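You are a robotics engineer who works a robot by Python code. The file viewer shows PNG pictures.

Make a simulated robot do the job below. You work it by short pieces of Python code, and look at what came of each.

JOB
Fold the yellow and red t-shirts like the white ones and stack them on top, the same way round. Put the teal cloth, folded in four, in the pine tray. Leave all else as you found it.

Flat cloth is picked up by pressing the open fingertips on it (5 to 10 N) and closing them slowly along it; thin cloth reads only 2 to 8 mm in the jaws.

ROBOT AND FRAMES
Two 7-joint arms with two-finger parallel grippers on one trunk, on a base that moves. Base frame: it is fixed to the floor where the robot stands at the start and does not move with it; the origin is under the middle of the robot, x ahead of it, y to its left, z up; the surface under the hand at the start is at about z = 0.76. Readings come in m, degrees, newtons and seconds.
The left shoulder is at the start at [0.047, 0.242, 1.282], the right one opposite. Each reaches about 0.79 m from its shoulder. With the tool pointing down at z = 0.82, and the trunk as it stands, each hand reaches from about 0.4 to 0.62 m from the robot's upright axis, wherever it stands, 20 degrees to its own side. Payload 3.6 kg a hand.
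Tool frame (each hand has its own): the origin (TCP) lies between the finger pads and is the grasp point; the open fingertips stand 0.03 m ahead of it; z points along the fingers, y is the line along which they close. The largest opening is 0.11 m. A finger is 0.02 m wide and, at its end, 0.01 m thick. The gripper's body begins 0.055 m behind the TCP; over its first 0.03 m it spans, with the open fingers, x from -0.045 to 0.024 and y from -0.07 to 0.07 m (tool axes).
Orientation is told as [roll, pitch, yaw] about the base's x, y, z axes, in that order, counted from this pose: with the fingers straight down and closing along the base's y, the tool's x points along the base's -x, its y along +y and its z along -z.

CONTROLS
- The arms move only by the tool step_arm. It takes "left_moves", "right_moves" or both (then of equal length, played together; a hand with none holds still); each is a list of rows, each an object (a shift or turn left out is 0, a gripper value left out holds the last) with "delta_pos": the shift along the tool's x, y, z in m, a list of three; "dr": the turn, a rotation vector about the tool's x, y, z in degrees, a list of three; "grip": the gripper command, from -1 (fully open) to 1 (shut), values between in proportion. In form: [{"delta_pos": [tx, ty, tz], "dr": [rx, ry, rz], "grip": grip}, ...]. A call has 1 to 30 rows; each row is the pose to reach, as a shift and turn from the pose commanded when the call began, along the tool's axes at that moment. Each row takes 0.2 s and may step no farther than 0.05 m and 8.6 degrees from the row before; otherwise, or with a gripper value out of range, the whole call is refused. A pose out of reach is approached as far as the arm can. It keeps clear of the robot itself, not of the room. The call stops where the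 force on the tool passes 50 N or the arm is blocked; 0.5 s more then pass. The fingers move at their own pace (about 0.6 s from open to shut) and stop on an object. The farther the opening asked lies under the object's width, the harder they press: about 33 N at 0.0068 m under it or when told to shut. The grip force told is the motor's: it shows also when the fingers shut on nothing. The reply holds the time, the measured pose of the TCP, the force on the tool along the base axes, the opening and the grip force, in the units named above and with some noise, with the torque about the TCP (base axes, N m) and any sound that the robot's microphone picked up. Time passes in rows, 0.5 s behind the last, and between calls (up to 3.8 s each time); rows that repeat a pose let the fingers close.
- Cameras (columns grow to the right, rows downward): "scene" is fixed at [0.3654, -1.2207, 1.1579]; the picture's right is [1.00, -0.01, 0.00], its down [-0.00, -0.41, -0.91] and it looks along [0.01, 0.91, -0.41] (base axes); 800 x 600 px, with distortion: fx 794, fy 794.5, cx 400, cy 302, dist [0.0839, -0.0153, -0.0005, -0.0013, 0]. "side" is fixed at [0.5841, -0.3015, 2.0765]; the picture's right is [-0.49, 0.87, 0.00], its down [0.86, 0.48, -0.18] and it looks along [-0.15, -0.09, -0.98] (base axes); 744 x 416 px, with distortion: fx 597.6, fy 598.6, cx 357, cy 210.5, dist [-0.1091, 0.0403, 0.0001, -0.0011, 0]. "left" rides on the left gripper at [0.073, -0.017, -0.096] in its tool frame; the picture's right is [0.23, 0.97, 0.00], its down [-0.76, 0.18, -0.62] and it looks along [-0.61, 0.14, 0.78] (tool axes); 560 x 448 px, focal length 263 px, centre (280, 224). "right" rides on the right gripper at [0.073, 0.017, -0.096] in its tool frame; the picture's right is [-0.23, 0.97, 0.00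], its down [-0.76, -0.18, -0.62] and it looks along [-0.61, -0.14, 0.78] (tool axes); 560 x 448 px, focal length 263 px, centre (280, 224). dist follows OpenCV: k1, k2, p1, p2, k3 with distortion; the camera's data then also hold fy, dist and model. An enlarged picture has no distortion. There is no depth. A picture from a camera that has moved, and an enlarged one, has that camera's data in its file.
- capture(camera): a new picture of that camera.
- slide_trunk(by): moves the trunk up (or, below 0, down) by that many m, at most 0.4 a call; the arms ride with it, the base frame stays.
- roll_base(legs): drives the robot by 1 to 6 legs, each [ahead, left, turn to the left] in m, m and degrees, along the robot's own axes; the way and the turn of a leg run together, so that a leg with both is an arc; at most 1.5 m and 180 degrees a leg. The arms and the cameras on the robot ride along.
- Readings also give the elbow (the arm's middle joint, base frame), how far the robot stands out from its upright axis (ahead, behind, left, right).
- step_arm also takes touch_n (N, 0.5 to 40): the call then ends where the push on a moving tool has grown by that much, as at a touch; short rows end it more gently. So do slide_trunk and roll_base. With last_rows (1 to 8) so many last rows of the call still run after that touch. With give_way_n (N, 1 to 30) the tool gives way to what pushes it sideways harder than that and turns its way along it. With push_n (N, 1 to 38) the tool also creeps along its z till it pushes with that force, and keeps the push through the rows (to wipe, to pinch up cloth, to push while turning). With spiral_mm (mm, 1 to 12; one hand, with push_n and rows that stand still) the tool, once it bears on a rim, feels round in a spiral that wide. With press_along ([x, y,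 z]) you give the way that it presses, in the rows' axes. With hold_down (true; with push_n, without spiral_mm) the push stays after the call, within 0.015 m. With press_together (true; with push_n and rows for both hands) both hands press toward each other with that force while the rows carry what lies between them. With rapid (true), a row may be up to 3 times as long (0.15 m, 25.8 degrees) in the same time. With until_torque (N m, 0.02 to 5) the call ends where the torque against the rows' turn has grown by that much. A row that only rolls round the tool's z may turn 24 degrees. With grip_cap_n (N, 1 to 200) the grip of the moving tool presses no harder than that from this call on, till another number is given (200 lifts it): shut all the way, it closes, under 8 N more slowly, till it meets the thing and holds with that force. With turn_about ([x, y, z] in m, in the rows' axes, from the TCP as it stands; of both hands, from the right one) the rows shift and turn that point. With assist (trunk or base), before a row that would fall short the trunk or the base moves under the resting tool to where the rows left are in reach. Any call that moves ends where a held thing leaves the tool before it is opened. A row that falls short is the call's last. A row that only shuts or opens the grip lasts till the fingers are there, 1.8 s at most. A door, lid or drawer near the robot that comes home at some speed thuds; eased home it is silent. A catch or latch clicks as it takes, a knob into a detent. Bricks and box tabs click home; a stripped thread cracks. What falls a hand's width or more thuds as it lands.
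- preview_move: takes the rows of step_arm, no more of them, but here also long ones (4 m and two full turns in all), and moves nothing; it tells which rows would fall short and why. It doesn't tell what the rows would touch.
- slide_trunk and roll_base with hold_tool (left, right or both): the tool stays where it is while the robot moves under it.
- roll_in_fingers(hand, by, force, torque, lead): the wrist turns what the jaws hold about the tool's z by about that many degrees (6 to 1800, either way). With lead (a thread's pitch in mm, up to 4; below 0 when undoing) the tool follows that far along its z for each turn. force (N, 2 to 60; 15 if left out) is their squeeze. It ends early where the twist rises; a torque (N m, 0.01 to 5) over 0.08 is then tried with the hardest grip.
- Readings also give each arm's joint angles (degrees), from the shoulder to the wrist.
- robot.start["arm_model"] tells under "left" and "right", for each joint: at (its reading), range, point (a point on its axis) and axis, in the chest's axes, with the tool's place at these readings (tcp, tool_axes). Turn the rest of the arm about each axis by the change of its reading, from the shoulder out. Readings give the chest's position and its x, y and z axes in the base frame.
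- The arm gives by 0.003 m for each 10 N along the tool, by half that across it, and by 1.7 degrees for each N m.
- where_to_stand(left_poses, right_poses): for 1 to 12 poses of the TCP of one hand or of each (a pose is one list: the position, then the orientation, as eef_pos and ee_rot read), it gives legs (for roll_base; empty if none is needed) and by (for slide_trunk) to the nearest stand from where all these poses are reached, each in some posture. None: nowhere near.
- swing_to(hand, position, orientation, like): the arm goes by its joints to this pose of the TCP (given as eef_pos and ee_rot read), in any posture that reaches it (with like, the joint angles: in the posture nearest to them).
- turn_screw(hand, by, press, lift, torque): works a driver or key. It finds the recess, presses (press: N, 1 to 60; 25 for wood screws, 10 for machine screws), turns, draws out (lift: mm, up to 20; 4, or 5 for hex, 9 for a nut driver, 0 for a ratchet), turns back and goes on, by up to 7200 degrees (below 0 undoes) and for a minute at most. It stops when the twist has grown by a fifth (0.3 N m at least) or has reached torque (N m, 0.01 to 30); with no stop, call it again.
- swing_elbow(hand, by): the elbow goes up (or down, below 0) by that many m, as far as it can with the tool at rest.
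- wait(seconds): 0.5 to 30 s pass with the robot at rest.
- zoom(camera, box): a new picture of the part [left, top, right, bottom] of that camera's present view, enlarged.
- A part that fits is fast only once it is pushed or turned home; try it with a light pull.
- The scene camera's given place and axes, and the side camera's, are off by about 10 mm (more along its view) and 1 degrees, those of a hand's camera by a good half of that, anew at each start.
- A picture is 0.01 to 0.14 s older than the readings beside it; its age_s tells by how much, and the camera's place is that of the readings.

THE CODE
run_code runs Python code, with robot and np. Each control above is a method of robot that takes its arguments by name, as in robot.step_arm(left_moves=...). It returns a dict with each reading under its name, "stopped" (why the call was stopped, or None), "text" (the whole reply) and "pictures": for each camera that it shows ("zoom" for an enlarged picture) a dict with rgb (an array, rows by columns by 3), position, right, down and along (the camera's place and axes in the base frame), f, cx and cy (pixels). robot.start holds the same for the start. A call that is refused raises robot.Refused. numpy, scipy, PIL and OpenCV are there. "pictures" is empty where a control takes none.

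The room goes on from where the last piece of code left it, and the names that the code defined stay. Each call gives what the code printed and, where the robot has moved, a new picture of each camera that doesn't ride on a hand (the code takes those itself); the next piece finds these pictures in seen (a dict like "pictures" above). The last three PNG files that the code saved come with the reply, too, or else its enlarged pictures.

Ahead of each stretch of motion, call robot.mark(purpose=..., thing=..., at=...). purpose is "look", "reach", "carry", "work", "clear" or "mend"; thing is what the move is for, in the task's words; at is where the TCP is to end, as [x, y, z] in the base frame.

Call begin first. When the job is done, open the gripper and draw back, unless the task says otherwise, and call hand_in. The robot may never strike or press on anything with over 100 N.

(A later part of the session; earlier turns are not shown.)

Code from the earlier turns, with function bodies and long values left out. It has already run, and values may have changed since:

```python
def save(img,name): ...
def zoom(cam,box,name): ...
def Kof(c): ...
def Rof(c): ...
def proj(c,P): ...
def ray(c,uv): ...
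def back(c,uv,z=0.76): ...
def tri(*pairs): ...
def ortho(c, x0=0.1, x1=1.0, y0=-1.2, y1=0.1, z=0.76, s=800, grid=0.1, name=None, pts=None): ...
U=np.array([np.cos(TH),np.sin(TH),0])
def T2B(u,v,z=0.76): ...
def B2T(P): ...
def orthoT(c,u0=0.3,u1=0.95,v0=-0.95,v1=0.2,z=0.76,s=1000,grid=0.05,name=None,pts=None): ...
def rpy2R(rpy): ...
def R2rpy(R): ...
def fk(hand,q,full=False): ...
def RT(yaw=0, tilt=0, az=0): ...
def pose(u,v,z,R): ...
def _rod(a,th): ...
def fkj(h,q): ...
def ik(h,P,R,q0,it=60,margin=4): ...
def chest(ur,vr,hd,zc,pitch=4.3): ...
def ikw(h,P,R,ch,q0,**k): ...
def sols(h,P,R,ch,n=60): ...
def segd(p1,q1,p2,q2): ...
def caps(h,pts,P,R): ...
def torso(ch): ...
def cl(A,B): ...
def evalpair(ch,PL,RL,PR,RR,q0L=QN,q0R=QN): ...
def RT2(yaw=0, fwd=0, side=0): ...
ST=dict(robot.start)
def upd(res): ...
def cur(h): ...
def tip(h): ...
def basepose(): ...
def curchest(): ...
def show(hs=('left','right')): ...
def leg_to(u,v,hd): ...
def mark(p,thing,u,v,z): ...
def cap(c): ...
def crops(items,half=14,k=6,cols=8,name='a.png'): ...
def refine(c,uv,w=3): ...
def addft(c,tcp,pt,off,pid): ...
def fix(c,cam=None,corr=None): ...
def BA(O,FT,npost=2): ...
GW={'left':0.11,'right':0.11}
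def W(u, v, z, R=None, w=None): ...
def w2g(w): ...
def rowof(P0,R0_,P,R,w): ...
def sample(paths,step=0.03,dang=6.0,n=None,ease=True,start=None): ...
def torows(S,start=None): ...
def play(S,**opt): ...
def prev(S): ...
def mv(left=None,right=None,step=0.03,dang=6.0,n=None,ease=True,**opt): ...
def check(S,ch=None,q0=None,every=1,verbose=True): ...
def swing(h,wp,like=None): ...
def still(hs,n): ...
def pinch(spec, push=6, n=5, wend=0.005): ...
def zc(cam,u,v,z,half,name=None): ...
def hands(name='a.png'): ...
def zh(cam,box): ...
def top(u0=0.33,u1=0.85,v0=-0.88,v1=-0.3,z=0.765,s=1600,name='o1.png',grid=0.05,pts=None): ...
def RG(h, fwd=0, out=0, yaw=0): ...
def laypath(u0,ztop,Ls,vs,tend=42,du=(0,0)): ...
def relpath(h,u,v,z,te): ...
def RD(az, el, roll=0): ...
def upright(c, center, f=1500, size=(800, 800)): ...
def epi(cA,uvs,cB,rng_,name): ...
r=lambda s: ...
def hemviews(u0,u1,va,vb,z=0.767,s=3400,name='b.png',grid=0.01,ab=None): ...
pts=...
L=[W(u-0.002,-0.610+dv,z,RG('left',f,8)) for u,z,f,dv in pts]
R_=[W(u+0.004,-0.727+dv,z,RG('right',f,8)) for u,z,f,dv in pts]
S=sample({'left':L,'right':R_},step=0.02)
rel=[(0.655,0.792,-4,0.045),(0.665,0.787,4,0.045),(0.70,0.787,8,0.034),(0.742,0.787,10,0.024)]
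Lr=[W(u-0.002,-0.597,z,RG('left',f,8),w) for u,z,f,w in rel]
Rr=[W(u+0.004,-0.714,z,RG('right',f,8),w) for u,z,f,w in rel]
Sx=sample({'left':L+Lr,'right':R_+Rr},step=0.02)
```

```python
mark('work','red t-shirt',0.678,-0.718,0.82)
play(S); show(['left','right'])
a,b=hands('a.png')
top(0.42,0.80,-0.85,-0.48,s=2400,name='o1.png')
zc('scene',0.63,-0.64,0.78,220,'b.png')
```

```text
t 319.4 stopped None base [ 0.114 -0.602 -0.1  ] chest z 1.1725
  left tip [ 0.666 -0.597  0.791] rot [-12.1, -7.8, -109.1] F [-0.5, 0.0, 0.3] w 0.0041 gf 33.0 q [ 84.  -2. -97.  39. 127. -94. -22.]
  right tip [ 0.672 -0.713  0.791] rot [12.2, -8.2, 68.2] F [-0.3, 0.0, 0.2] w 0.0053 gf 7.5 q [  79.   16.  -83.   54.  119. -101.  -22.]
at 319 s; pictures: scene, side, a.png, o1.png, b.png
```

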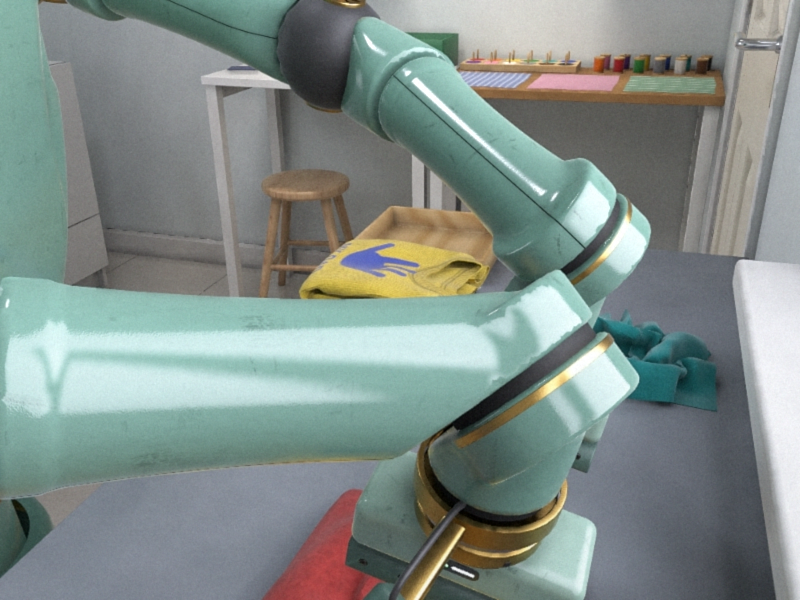

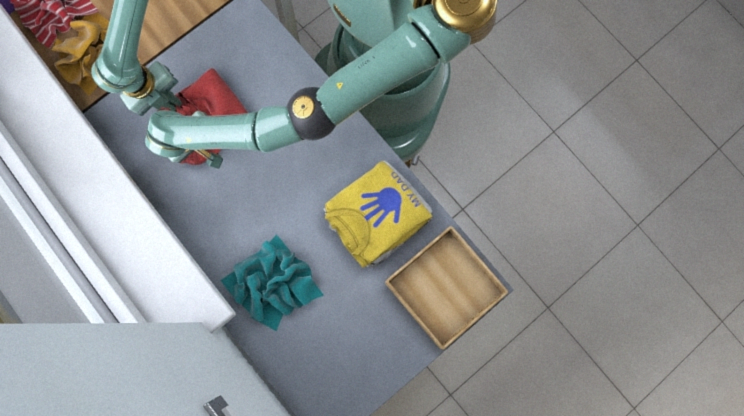

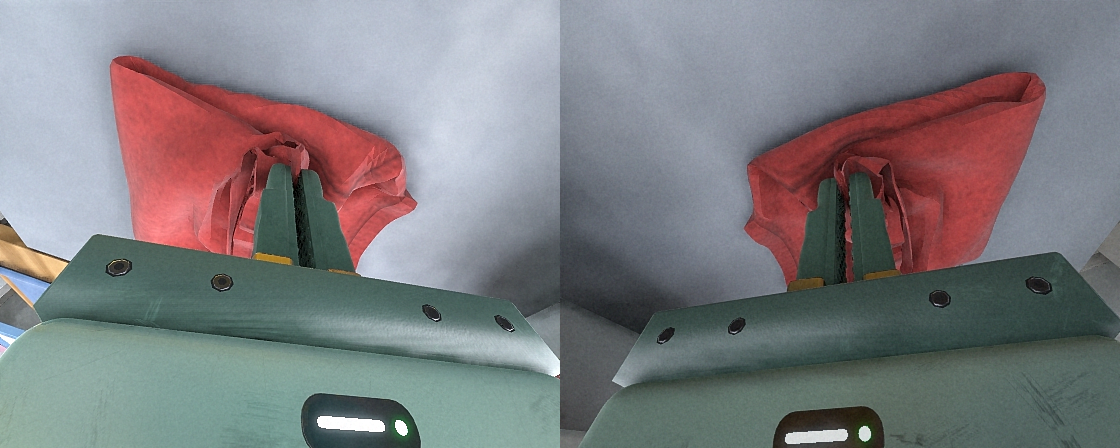

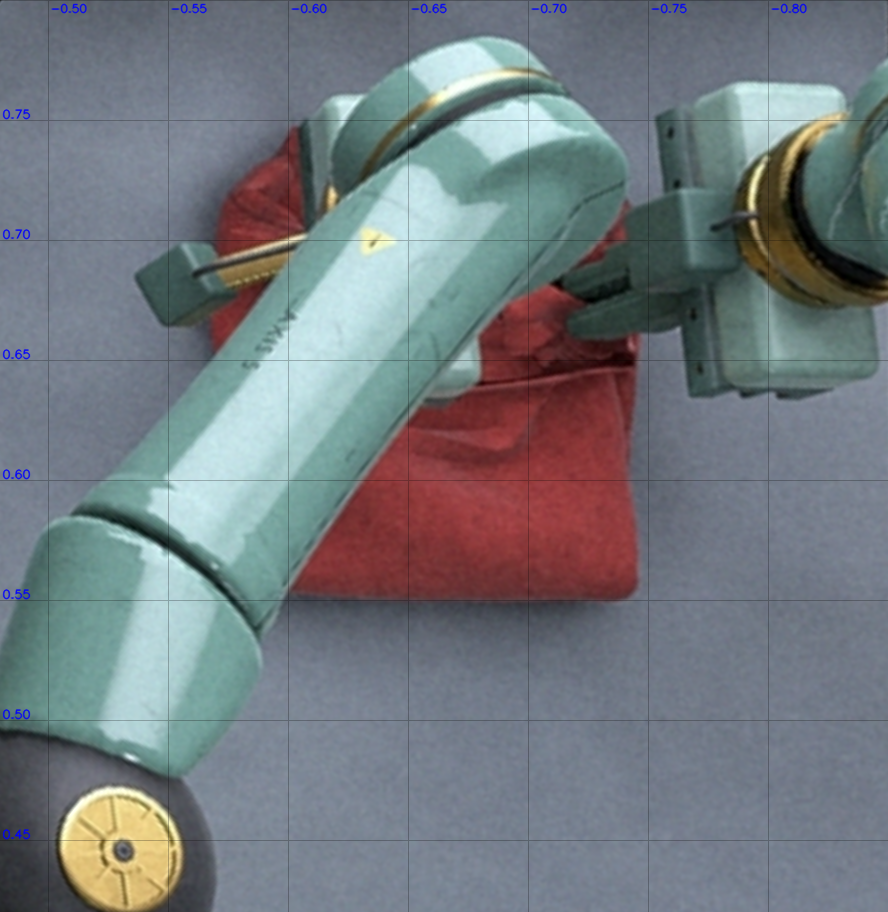

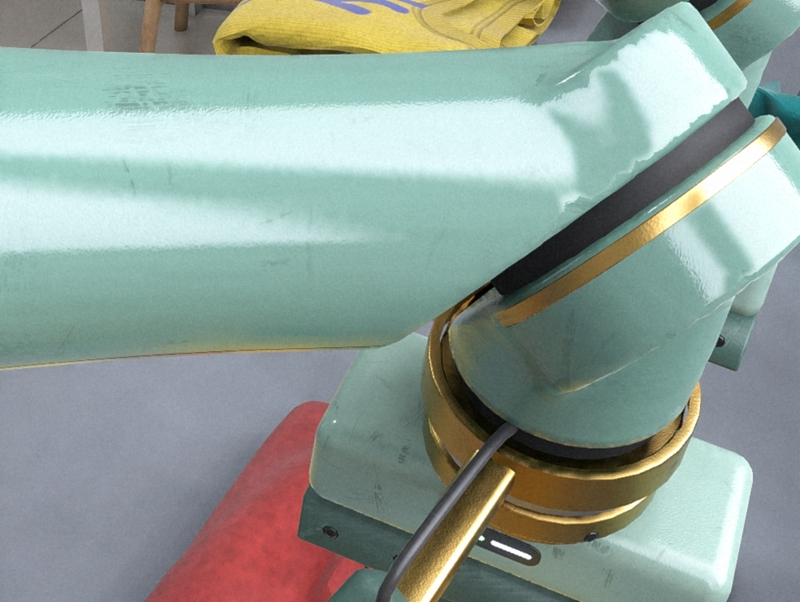

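```python
rel=[(0.659,0.794,-7,0.024),(0.648,0.791,0,0.048)]
Lr=[W(u-0.002,-0.597,z,RG('left',f,8),w) for u,z,f,w in rel]; Rr=[W(u+0.004,-0.714,z,RG('right',f,8),w) for u,z,f,w in rel]
mark('work','red t-shirt',0.74,-0.718,0.816)
mv(left=Lr,right=Rr,step=0.01); show(['left','right'])
zl=zh('left',[90,30,450,318]); zr=zh('right',[150,30,510,318])
save(np.hstack([zl['rgb'],zr['rgb']]),'a.png')
top(0.50,0.80,-0.85,-0.5,s=2400,name='o1.png')
```

```text
t 320.9 stopped None base [ 0.114 -0.602 -0.1  ] chest z 1.1726
  left tip [ 0.646 -0.598  0.792] rot [0.3, -8.1, -110.1] F [-0.2, -0.4, 0.3] w 0.0483 gf 0.1 q [  88.    9. -104.   70.  110.  -76.   -7.]
  right tip [ 0.652 -0.714  0.79 ] rot [-0.2, -8.0, 69.8] F [0.2, -0.2, 0.3] w 0.048 gf 0.1 q [ 77.  26. -85.  80. 102. -89. -11.]
at 321 s; pictures: scene, side, a.png, o1.png
```

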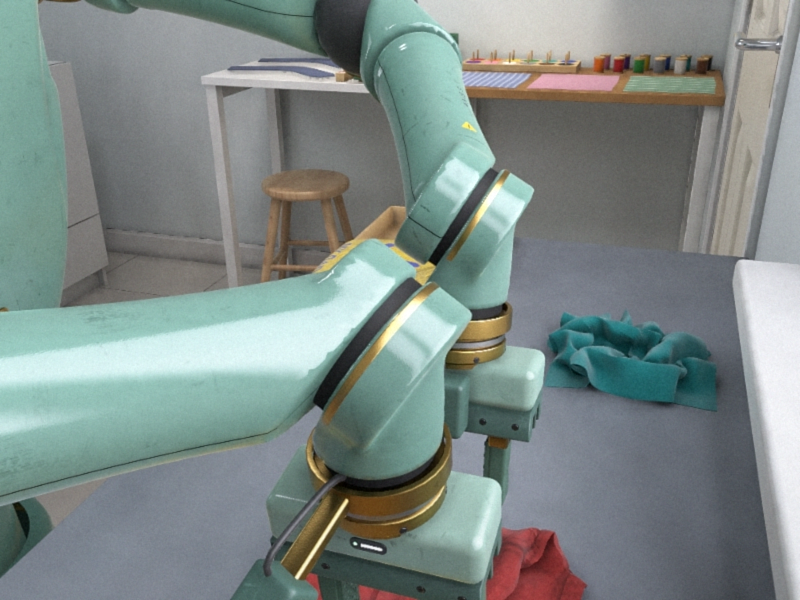

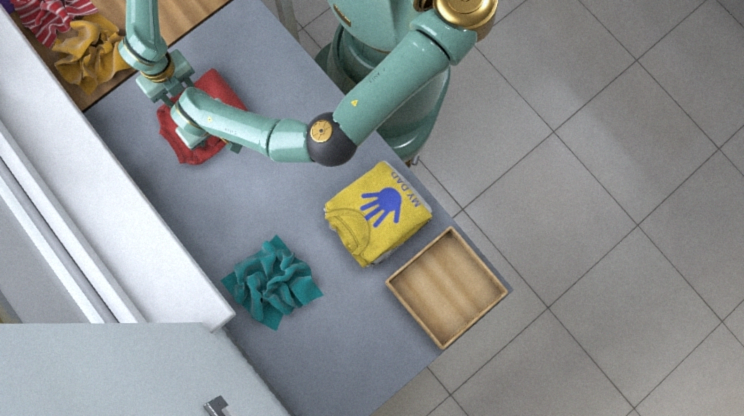

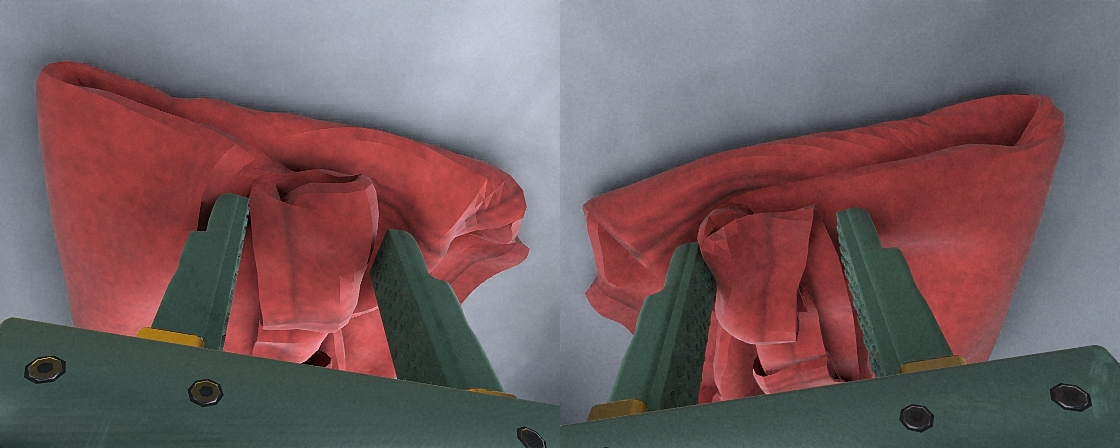

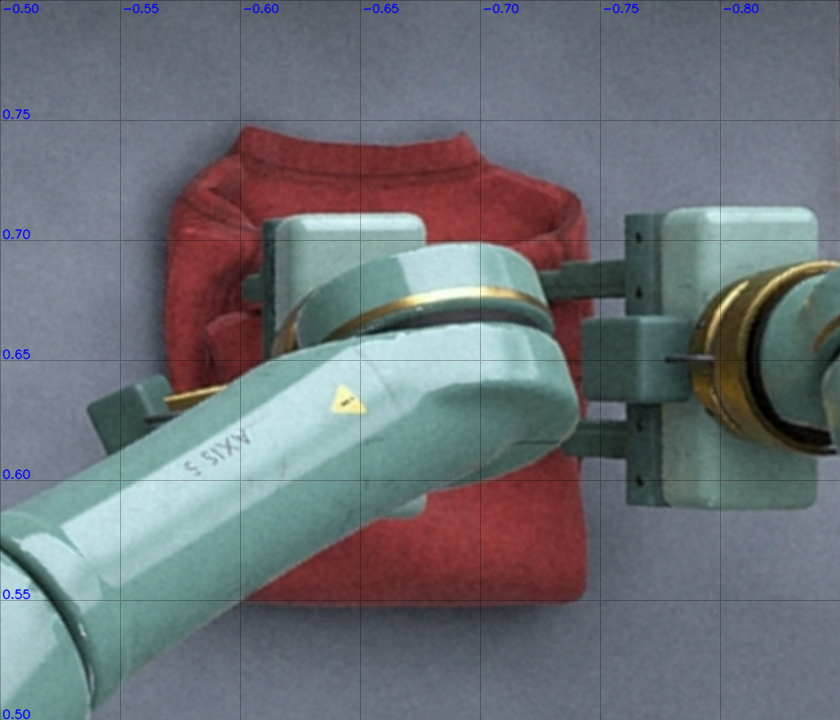

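```python
rel=[(0.654,0.786,4,0.048),(0.69,0.786,7,0.048),(0.722,0.787,9,0.044),(0.743,0.787,10,0.026),(0.735,0.822,8,0.026)]
Lr=[W(u-0.002,-0.599,z,RG('left',f,8),w) for u,z,f,w in rel]; Rr=[W(u+0.002,-0.714,z,RG('right',f,8),w) for u,z,f,w in rel]
S=sample({'left':Lr,'right':Rr},step=0.014)
print(check(S,every=2,verbose=False))
play(S); show(['left','right'])
a,b=hands('a.png')
top(0.50,0.80,-0.85,-0.5,s=2400,name='o1.png')
```

```text
{'e': 0.0, 'arm': 0.051, 'tor': 0.152, 'sill': 0.038}
t 323.7 stopped None base [ 0.114 -0.602 -0.1  ] chest z 1.1726
  left tip [ 0.734 -0.599  0.821] rot [8.2, -7.8, -111.5] F [0.2, -0.1, 0.4] w 0.026 gf 0.0 q [  89.    2. -100.   50.  109.  -76.  -20.]
  right tip [ 0.738 -0.714  0.822] rot [-8.2, -7.5, 70.9] F [0.0, -0.1, 0.2] w 0.0261 gf 0.1 q [ 80.  19. -80.  63.  98. -88. -22.]
at 324 s; pictures: scene, side, a.png, o1.png
```

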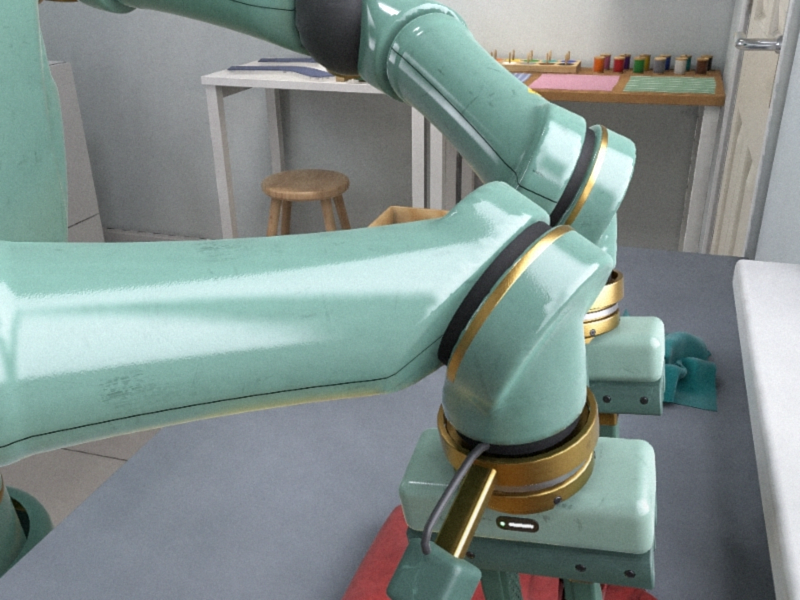

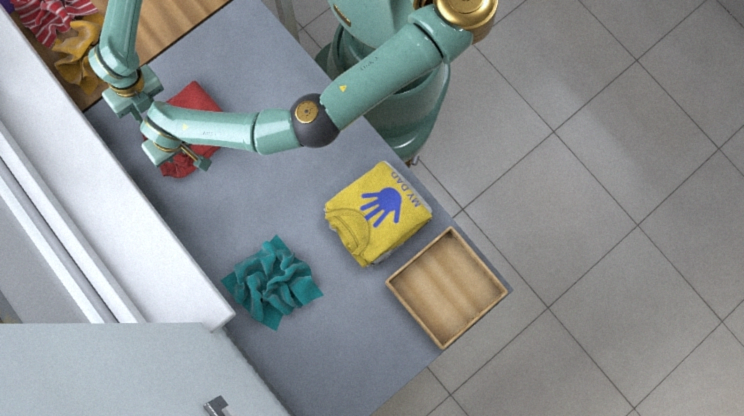

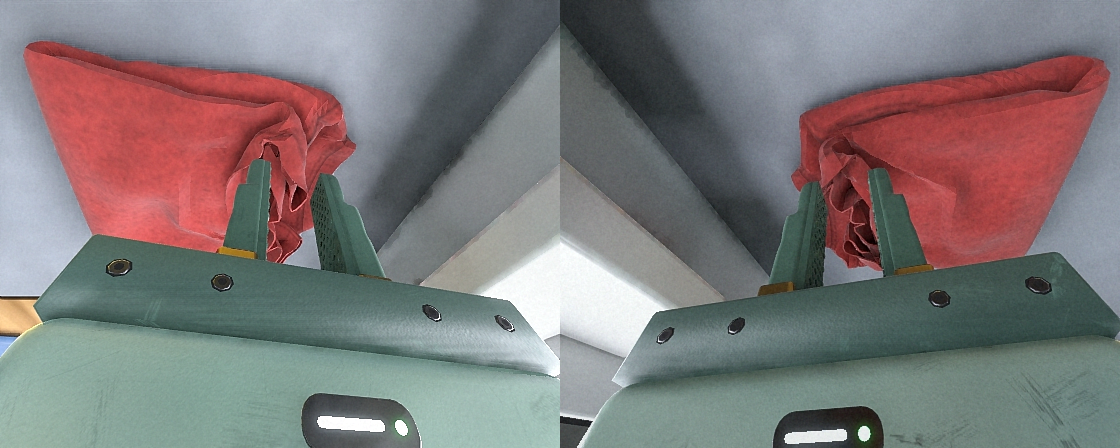

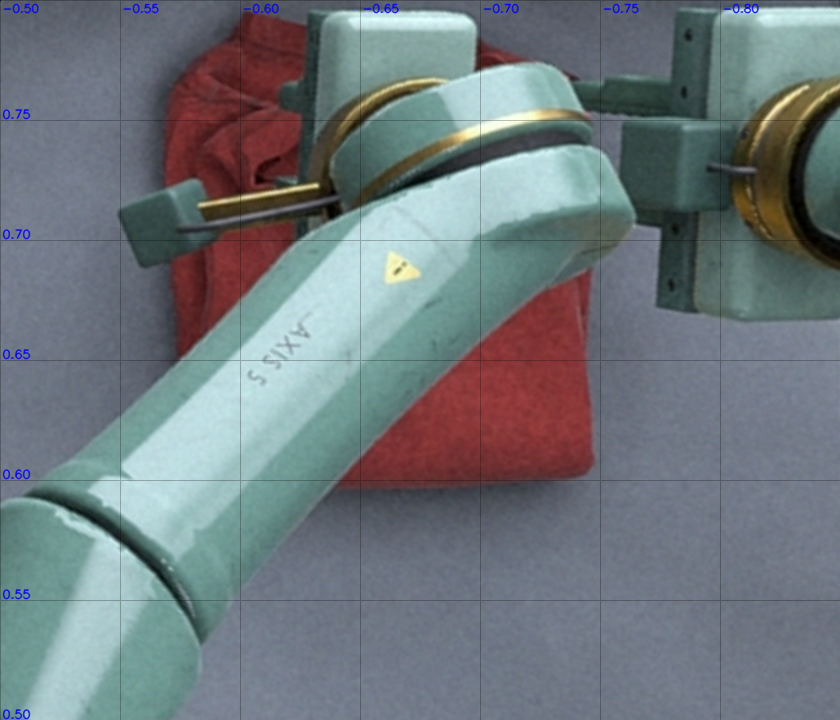

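```python
zl=zh('left',[190,70,400,270]); zr=zh('right',[200,70,410,270])
save(np.hstack([zl['rgb'],zr['rgb']]),'a.png')
zc('side',0.74,-0.62,0.78,50,'b.png')
```

```text
at 324 s; pictures: a.png, b.png
```

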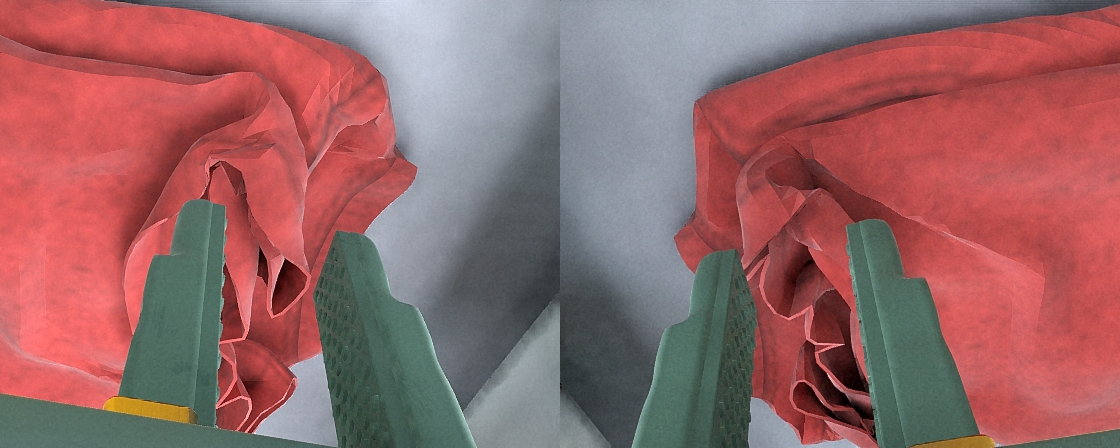

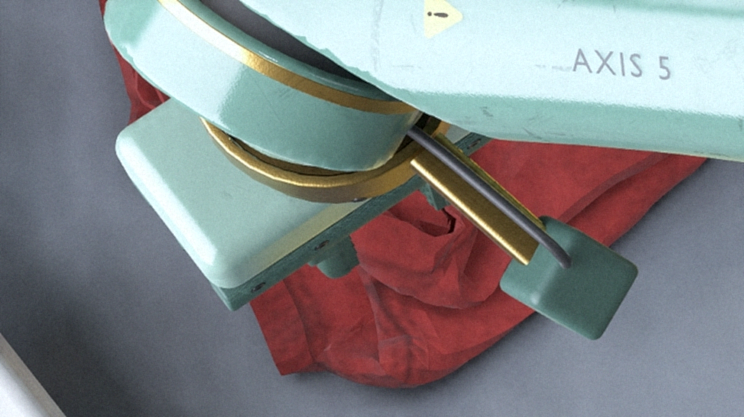

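```python
hemviews(0.58,0.81,(-0.70,-0.55),(-0.77,-0.62),z=0.786,s=3400,grid=0.02,name='b.png')
```

```text
at 324 s; pictures: b.png
```

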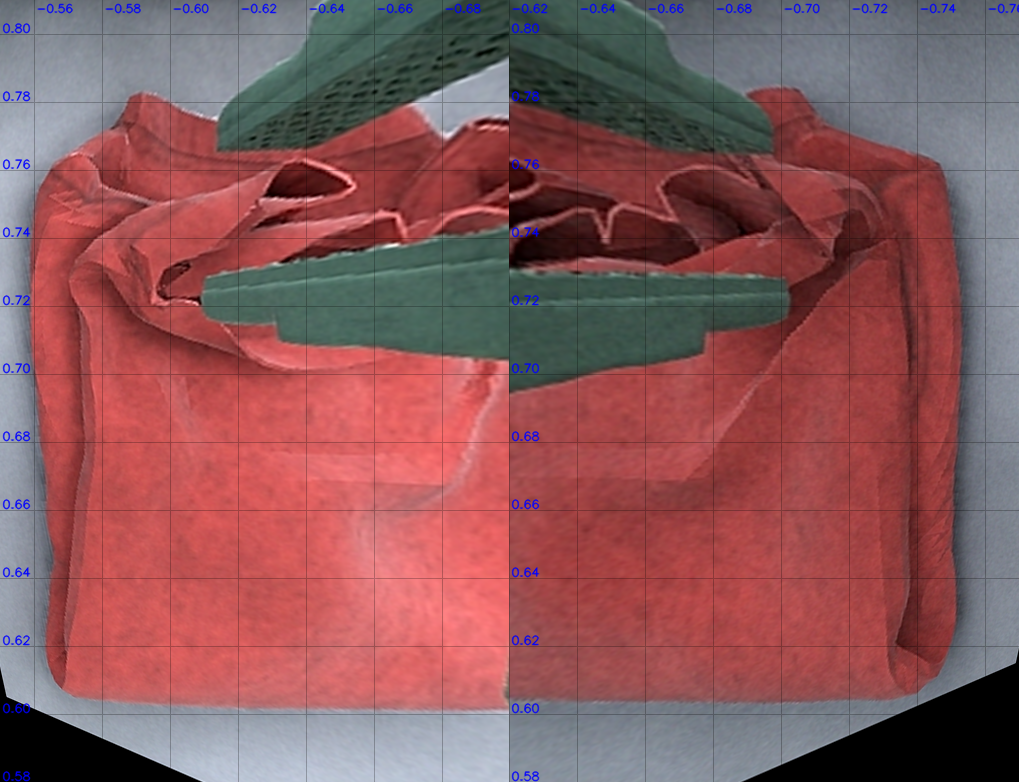

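```python
mark('mend','red t-shirt',0.72,-0.718,0.803)
pts=[(0.70,0.818,5,0.016),(0.680,0.80,3.5,0.013),(0.680,0.779,3.5,0.013)]
mv(left=[W(u,-0.602,z,RG('left',f,8),w) for u,z,f,w in pts],right=[W(u+0.002,-0.712,z,RG('right',f,8),w) for u,z,f,w in pts],step=0.02)
upd(robot.step_arm(**still(['left','right'],5),push_n=4)); show(['left','right'])
a,b=hands('b.png')
def spread(spec,w1,push=4,n=8):
    kw={}
    for h,d in spec.items():
        P,R=cur(h); w0=ST[h+'_width']; ws=list(np.linspace(w0,w1,n+1)[1:])+[w1]
        kw[h+'_moves']=[{'delta_pos':[float(x) for x in R.T@(np.asarray(d)*(w-w0)/2)],'grip':w2g(w)} for w in ws]; GW[h]=w1
    return upd(robot.step_arm(**kw,push_n=push))
dl=cur('left')[1][:,1]; dl=dl*np.sign(dl@U); dr=cur('right')[1][:,1]; dr=dr*np.sign(dr@U)
print(dl,dr)
spread({'left':dl,'right':dr},0.098); show(['left','right'])
a,b=hands('a.png')
```

```text
t 327.0 stopped None base [ 0.114 -0.602 -0.1  ] chest z 1.1726
  left tip [ 0.68  -0.603  0.774] rot [3.3, -7.9, -110.7] F [-0.1, 0.1, 1.7] w 0.0131 gf 0.1 q [  85.    5. -102.   58.  107.  -75.  -14.]
  right tip [ 0.682 -0.712  0.776] rot [-3.4, -8.4, 70.1] F [-0.3, 0.5, 1.5] w 0.0131 gf 0.2 q [ 75.  23. -83.  72.  98. -85. -17.]
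[ 0.937 -0.345  0.057] [ 0.936 -0.348  0.059]
t 329.4 stopped None base [ 0.114 -0.602 -0.1  ] chest z 1.1727
  left tip [ 0.721 -0.603  0.774] rot [2.7, -7.8, -110.8] F [-1.1, 0.0, 3.9] w 0.0978 gf 0.1 q [ 82.  -5. -96.  34. 111. -78. -29.]
  right tip [ 0.724 -0.711  0.776] rot [-3.0, -8.1, 70.1] F [-0.8, 0.7, 2.2] w 0.0979 gf 0.1 q [ 76.  15. -81.  54. 100. -86. -28.]
at 329 s; pictures: scene, side, b.png, a.png
```

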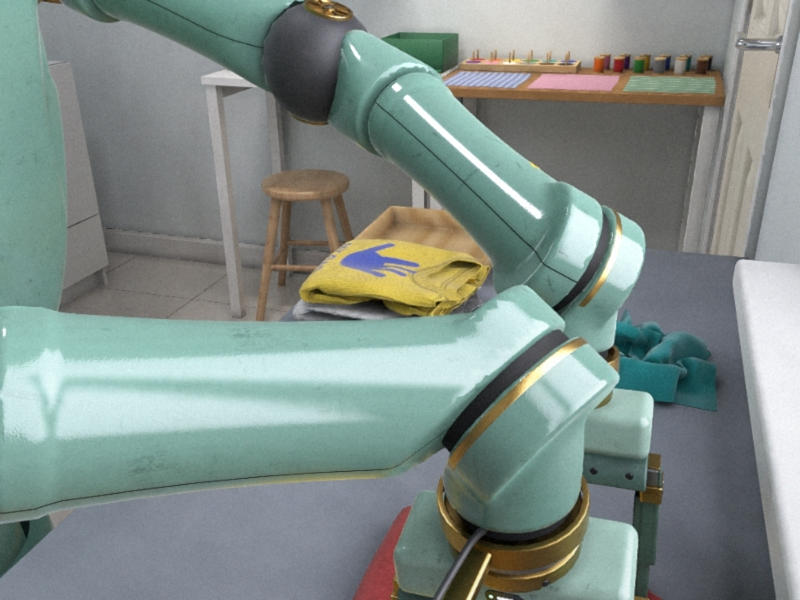

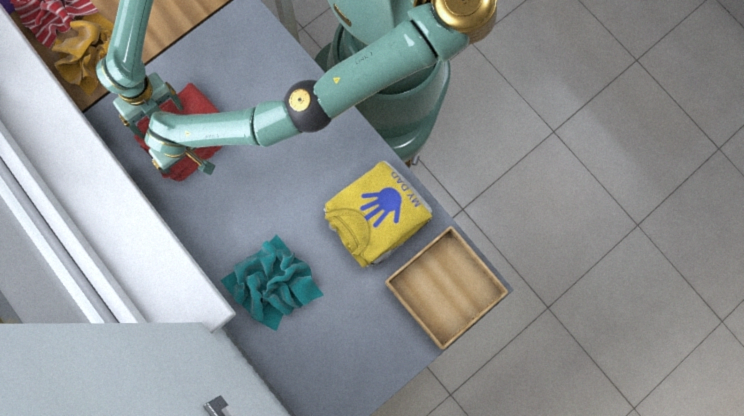

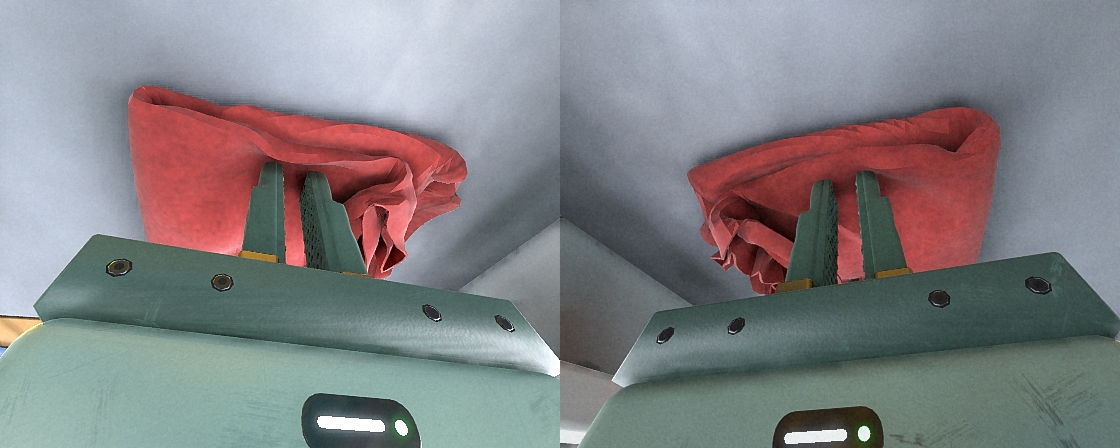

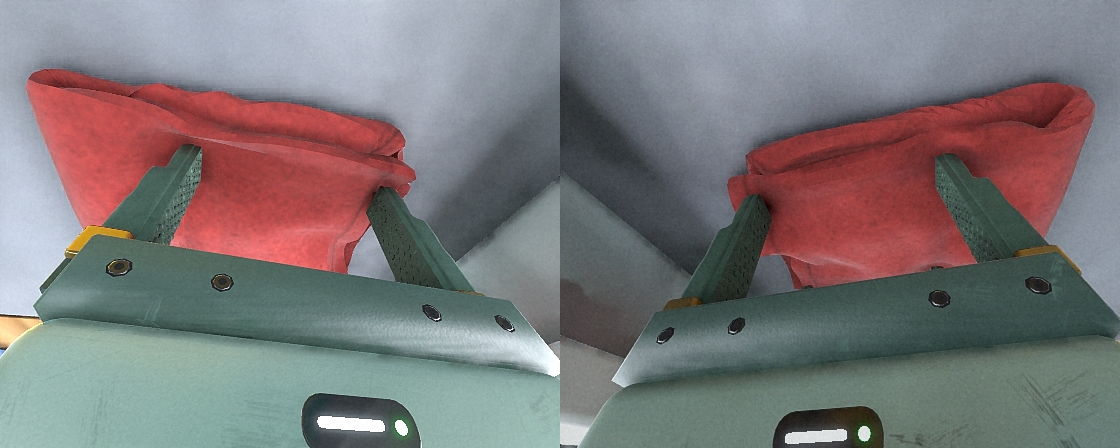

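```python
hemviews(0.58,0.81,(-0.70,-0.55),(-0.77,-0.62),z=0.778,s=3400,grid=0.02,name='b.png')
L=[W(0.715,-0.60,0.805,RG('left',3,8)),W(0.65,-0.50,0.85,RG('left',10,8)),W(0.52,-0.40,0.885,RG('left',25,8),0.094)]
R_=[W(0.722,-0.711,0.805,RG('right',3,8)),W(0.708,-0.69,0.812,RT2(48,2,4),0.105),W(0.695,-0.659,0.795,RT2(2,0,0),0.11)]
S=sample({'left':L,'right':R_},step=0.035,dang=7)
print(len(S['left']),prev(S)); print(check(S,every=3))
sp=[W(0.695,-0.659,0.772,RT(2))]+[W(0.695+(0.416-0.695)*t,-0.659+(0.659-0.58)*t,0.772,RT(2+178*t)) for t in np.linspace(0,1,7)[1:]]
Sx=sample({'left':L+[L[-1]]*7,'right':R_+sp},step=0.035,dang=7)
print(prev(Sx)); print(check(Sx,every=5))
```

```text
18 every row is in reach
0 eL 0.000 eR 0.000 arm 0.044 tor 0.141 sill 0.042 [ 83.  -4. -96.  35. 111. -79. -28.] [ 77.  16. -81.  55. 100. -87. -27.]
3 eL 0.000 eR 0.000 arm 0.053 tor 0.172 sill 0.055 [ 88.   6. -98.  57. 110. -80. -15.] [ 80.  17. -81.  60. 103. -90. -14.]
6 eL 0.000 eR 0.000 arm 0.078 tor 0.198 sill 0.062 [  92.   20. -101.   81.  104.  -77.   -6.] [ 81.  16. -84.  61. 103. -92.  10.]
9 eL 0.000 eR 0.000 arm 0.109 tor 0.192 sill 0.072 [  95.   34. -103.  100.   96.  -75.    1.] [ 82.  14. -87.  61. 105. -93.  32.]
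12 eL 0.000 eR 0.000 arm 0.156 tor 0.171 sill 0.085 [  97.   47. -106.  121.   84.  -76.   12.] [ 83.  11. -89.  59. 105. -93.  53.]
15 eL 0.000 eR 0.000 arm 0.213 tor 0.123 sill 0.096 [  97.   59. -109.  138.   72.  -79.   19.] [ 83.   8. -92.  56. 106. -93.  71.]
17 eL 0.005 eR 0.000 arm 0.219 tor 0.119 sill 0.099 [  97.   61. -109.  140.   71.  -79.   19.] [ 83.   7. -92.  55. 107. -93.  75.]
{'e': 0.005, 'arm': 0.044, 'tor': 0.119, 'sill': 0.042}
every row is in reach
0 eL 0.000 eR 0.000 arm 0.044 tor 0.139 sill 0.041 [ 82.  -5. -96.  34. 111. -79. -29.] [ 77.  15. -81.  54. 100. -86. -27.]
5 eL 0.000 eR 0.000 arm 0.053 tor 0.169 sill 0.054 [ 88.   5. -98.  55. 110. -80. -16.] [ 79.  17. -81.  60. 102. -90. -16.]
10 eL 0.000 eR 0.000 arm 0.093 tor 0.195 sill 0.067 [  93.   27. -102.   90.  101.  -76.   -3.] [ 82.  15. -85.  61. 104. -92.  20.]
15 eL 0.000 eR 0.000 arm 0.190 tor 0.142 sill 0.090 [  98.   54. -108.  131.   80.  -78.   16.] [ 83.  10. -90.  59. 106. -93.  59.]
20 eL 0.005 eR 0.000 arm 0.214 tor 0.119 sill 0.100 [  97.   61. -109.  140.   71.  -79.   19.] [ 80.   8. -92.  58. 103. -91.  62.]
25 eL 0.005 eR 0.000 arm 0.165 tor 0.119 sill 0.142 [  97.   61. -110.  140.   71.  -79.   19.] [ 79.  13. -93.  77. 100. -93.  43.]
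30 eL 0.005 eR 0.000 arm 0.147 tor 0.119 sill 0.194 [  98.   61. -110.  140.   71.  -78.   19.] [ 77.  14. -95.  89.  98. -96.  20.]
35 eL 0.005 eR 0.000 arm 0.126 tor 0.119 sill 0.262 [  98.   61. -110.  140.   71.  -78.   19.] [ 76.  14. -97.  99.  96. -99.  -4.]
40 eL 0.005 eR 0.000 arm 0.104 tor 0.093 sill 0.297 [  98.   61. -111.  140.   71.  -78.   19.] [  74.   12.  -99.  107.   94. -102.  -27.]
45 eL 0.005 eR 0.000 arm 0.095 tor 0.063 sill 0.305 [  99.   61. -111.  140.   71.  -78.   19.] [  73.    9. -101.  110.   93. -104.  -40.]
48 eL 0.005 eR 0.000 arm 0.096 tor 0.058 sill 0.305 [  99.   61. -111.  140.   71.  -78.   19.] [  73.    9. -101.  111.   93. -104.  -42.]
{'e': 0.005, 'arm': 0.044, 'tor': 0.058, 'sill': 0.041}
at 329 s; pictures: scene, side, b.png
```

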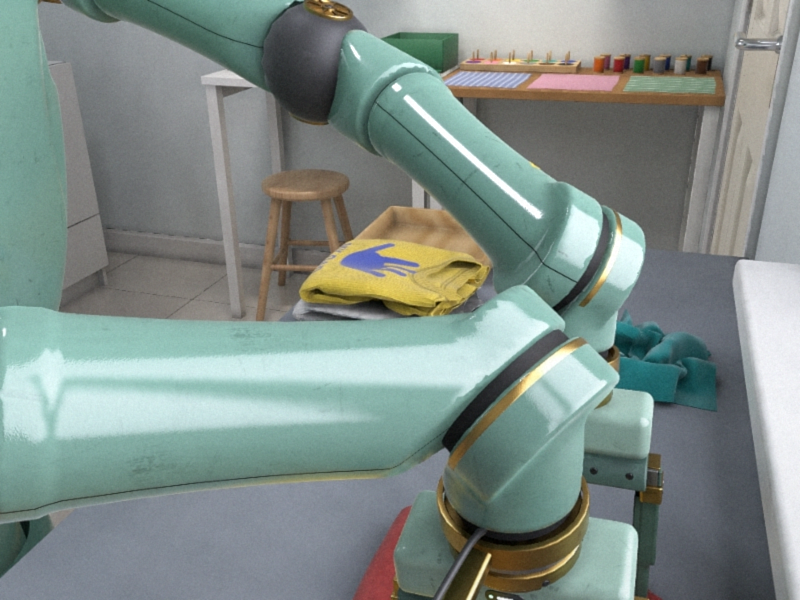

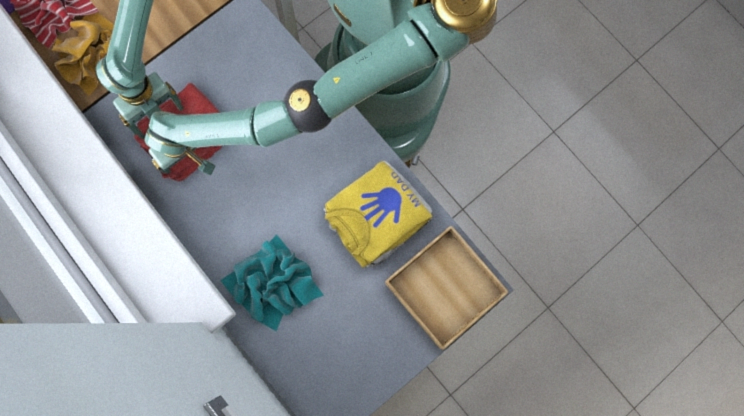

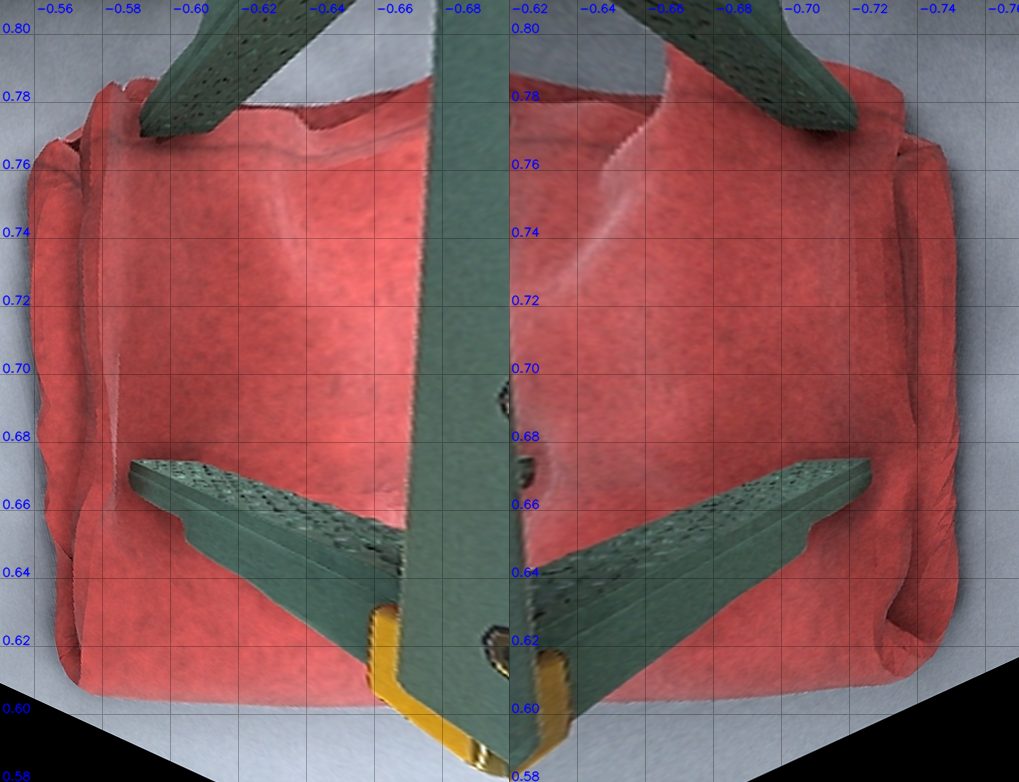

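```python
L=[W(0.715,-0.60,0.805,RG('left',3,8)),W(0.655,-0.51,0.845,RG('left',8,8)),W(0.57,-0.43,0.865,RG('left',15,8),0.094),W(0.555,-0.42,0.865,RG('left',17,8),0.094)]
R_=[W(0.722,-0.711,0.805,RG('right',3,8)),W(0.711,-0.688,0.812,RT2(48,2,4),0.105),W(0.70,-0.659,0.80,RT2(4,0,0),0.11),W(0.70,-0.658,0.778,RT2(1,0,0),0.11)]
S=sample({'left':L,'right':R_},step=0.035,dang=7)
print(check(S,every=3,verbose=False))
mark('reach','red t-shirt',0.70,-0.658,0.805)
play(S)
upd(robot.step_arm(**still(['right'],5),push_n=4)); show(['left','right'])
top(0.50,0.84,-0.85,-0.5,s=2400,name='o1.png')
a,b=hands('a.png')
```

```text
{'e': 0.0, 'arm': 0.044, 'tor': 0.141, 'sill': 0.042}
t 334.7 stopped None base [ 0.114 -0.602 -0.1  ] chest z 1.1726
  left tip [ 0.555 -0.421  0.862] rot [17.7, -7.8, -112.5] F [0.0, 0.2, 0.3] w 0.0937 gf 0.0 q [  94.   53. -106.  128.   80.  -77.   13.]
  right tip [ 0.7   -0.658  0.775] rot [-0.1, -0.1, -19.1] F [0.6, 0.1, 2.5] w 0.1068 gf 0.1 q [ 81.   5. -92.  49. 105. -90.  72.]
at 335 s; pictures: scene, side, o1.png, a.png
```

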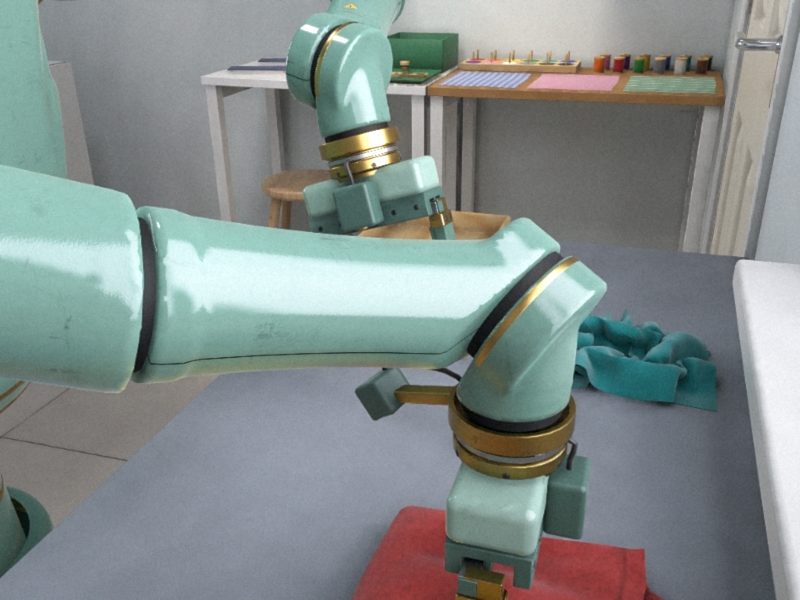

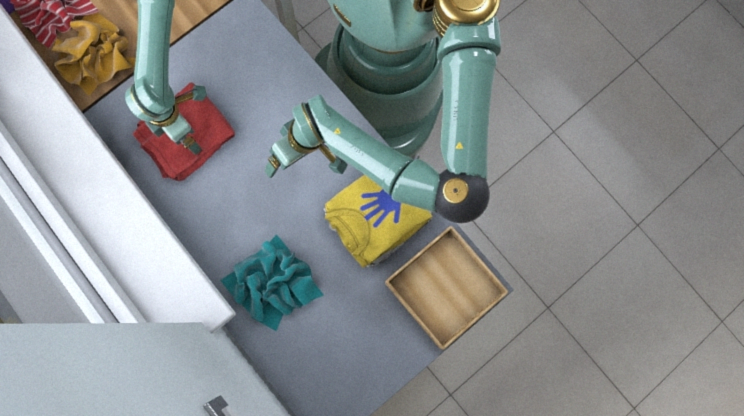

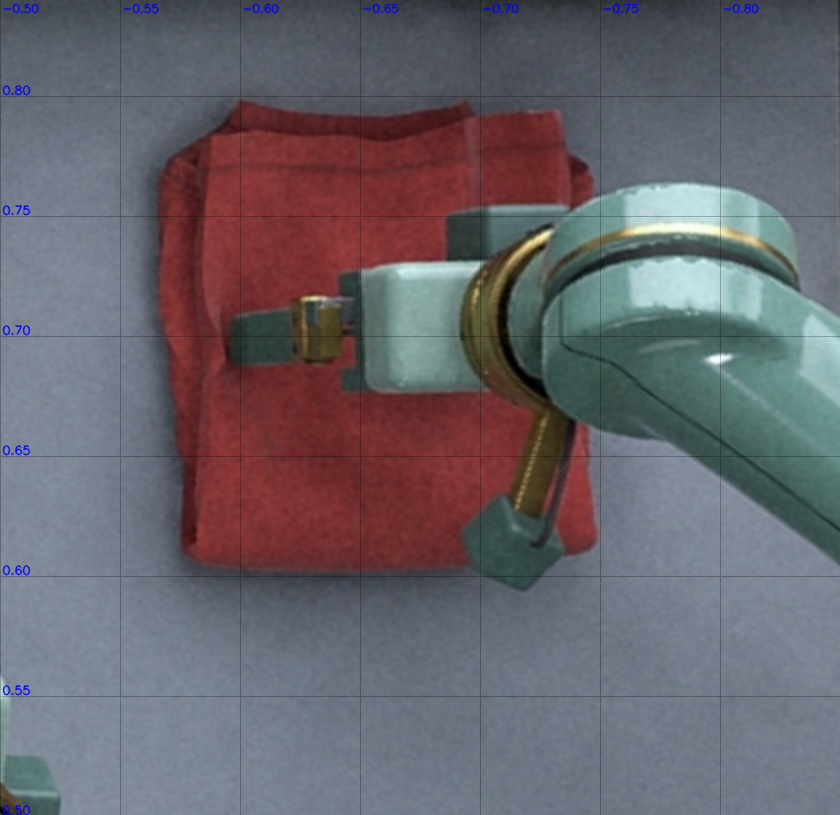

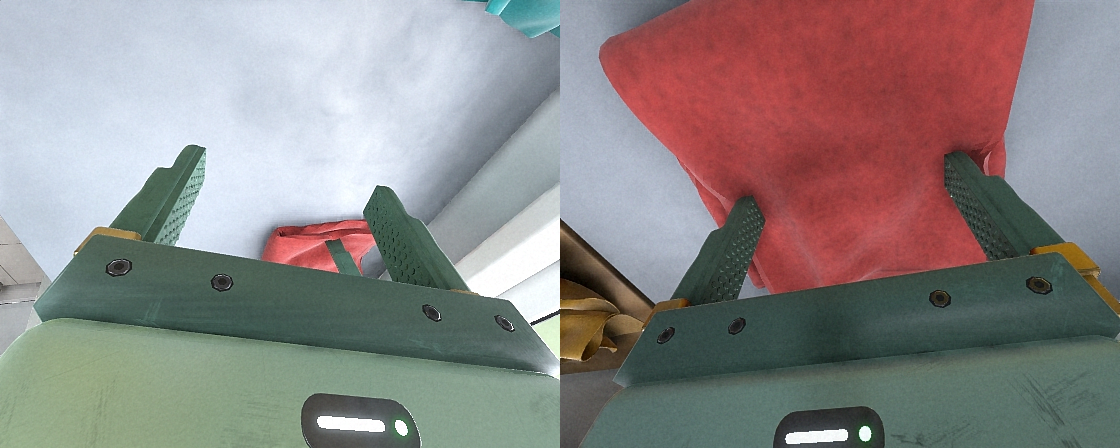

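```python
z0=tip('right')[2]
ts=np.linspace(0,1,7)[1:]
uu=[0.672,0.63,0.575,0.515,0.455,0.398]; yy=[32,66,100,134,166,179]
sp=[W(u,-0.658+(0.658-0.58)*t,z0,RT(y)) for u,y,t in zip(uu,yy,ts)]
S=sample({'right':sp},step=0.022,dang=7.3,n=30)
print(prev(S)); print(check(S,every=5,verbose=False))
kw=torows(S); print(len(kw['right_moves']))
mark('work','red t-shirt',0.398,-0.58,0.803)
play(S,push_n=4); show(['left','right'])
top(0.26,0.62,-0.76,-0.40,s=2400,name='o1.png')
a,b=hands('a.png')
zc('scene',0.42,-0.58,0.77,200,'b.png')
```

```text
every row is in reach
{'e': 0.0, 'arm': 0.083, 'tor': 0.039, 'sill': 0.091}
30
t 341.1 stopped None base [ 0.114 -0.602 -0.1  ] chest z 1.1725
  left tip [ 0.555 -0.421  0.862] rot [17.7, -7.8, -112.5] F [-0.2, 0.0, 0.4] w 0.0937 gf 0.1 q [  94.   53. -106.  128.   80.  -77.   13.]
  right tip [ 0.4   -0.578  0.771] rot [0.0, 0.2, 158.4] F [1.5, -0.8, 4.2] w 0.1068 gf 0.1 q [  72.    8. -102.  113.   92. -105.  -37.]
at 341 s; pictures: scene, side, o1.png, a.png, b.png
```

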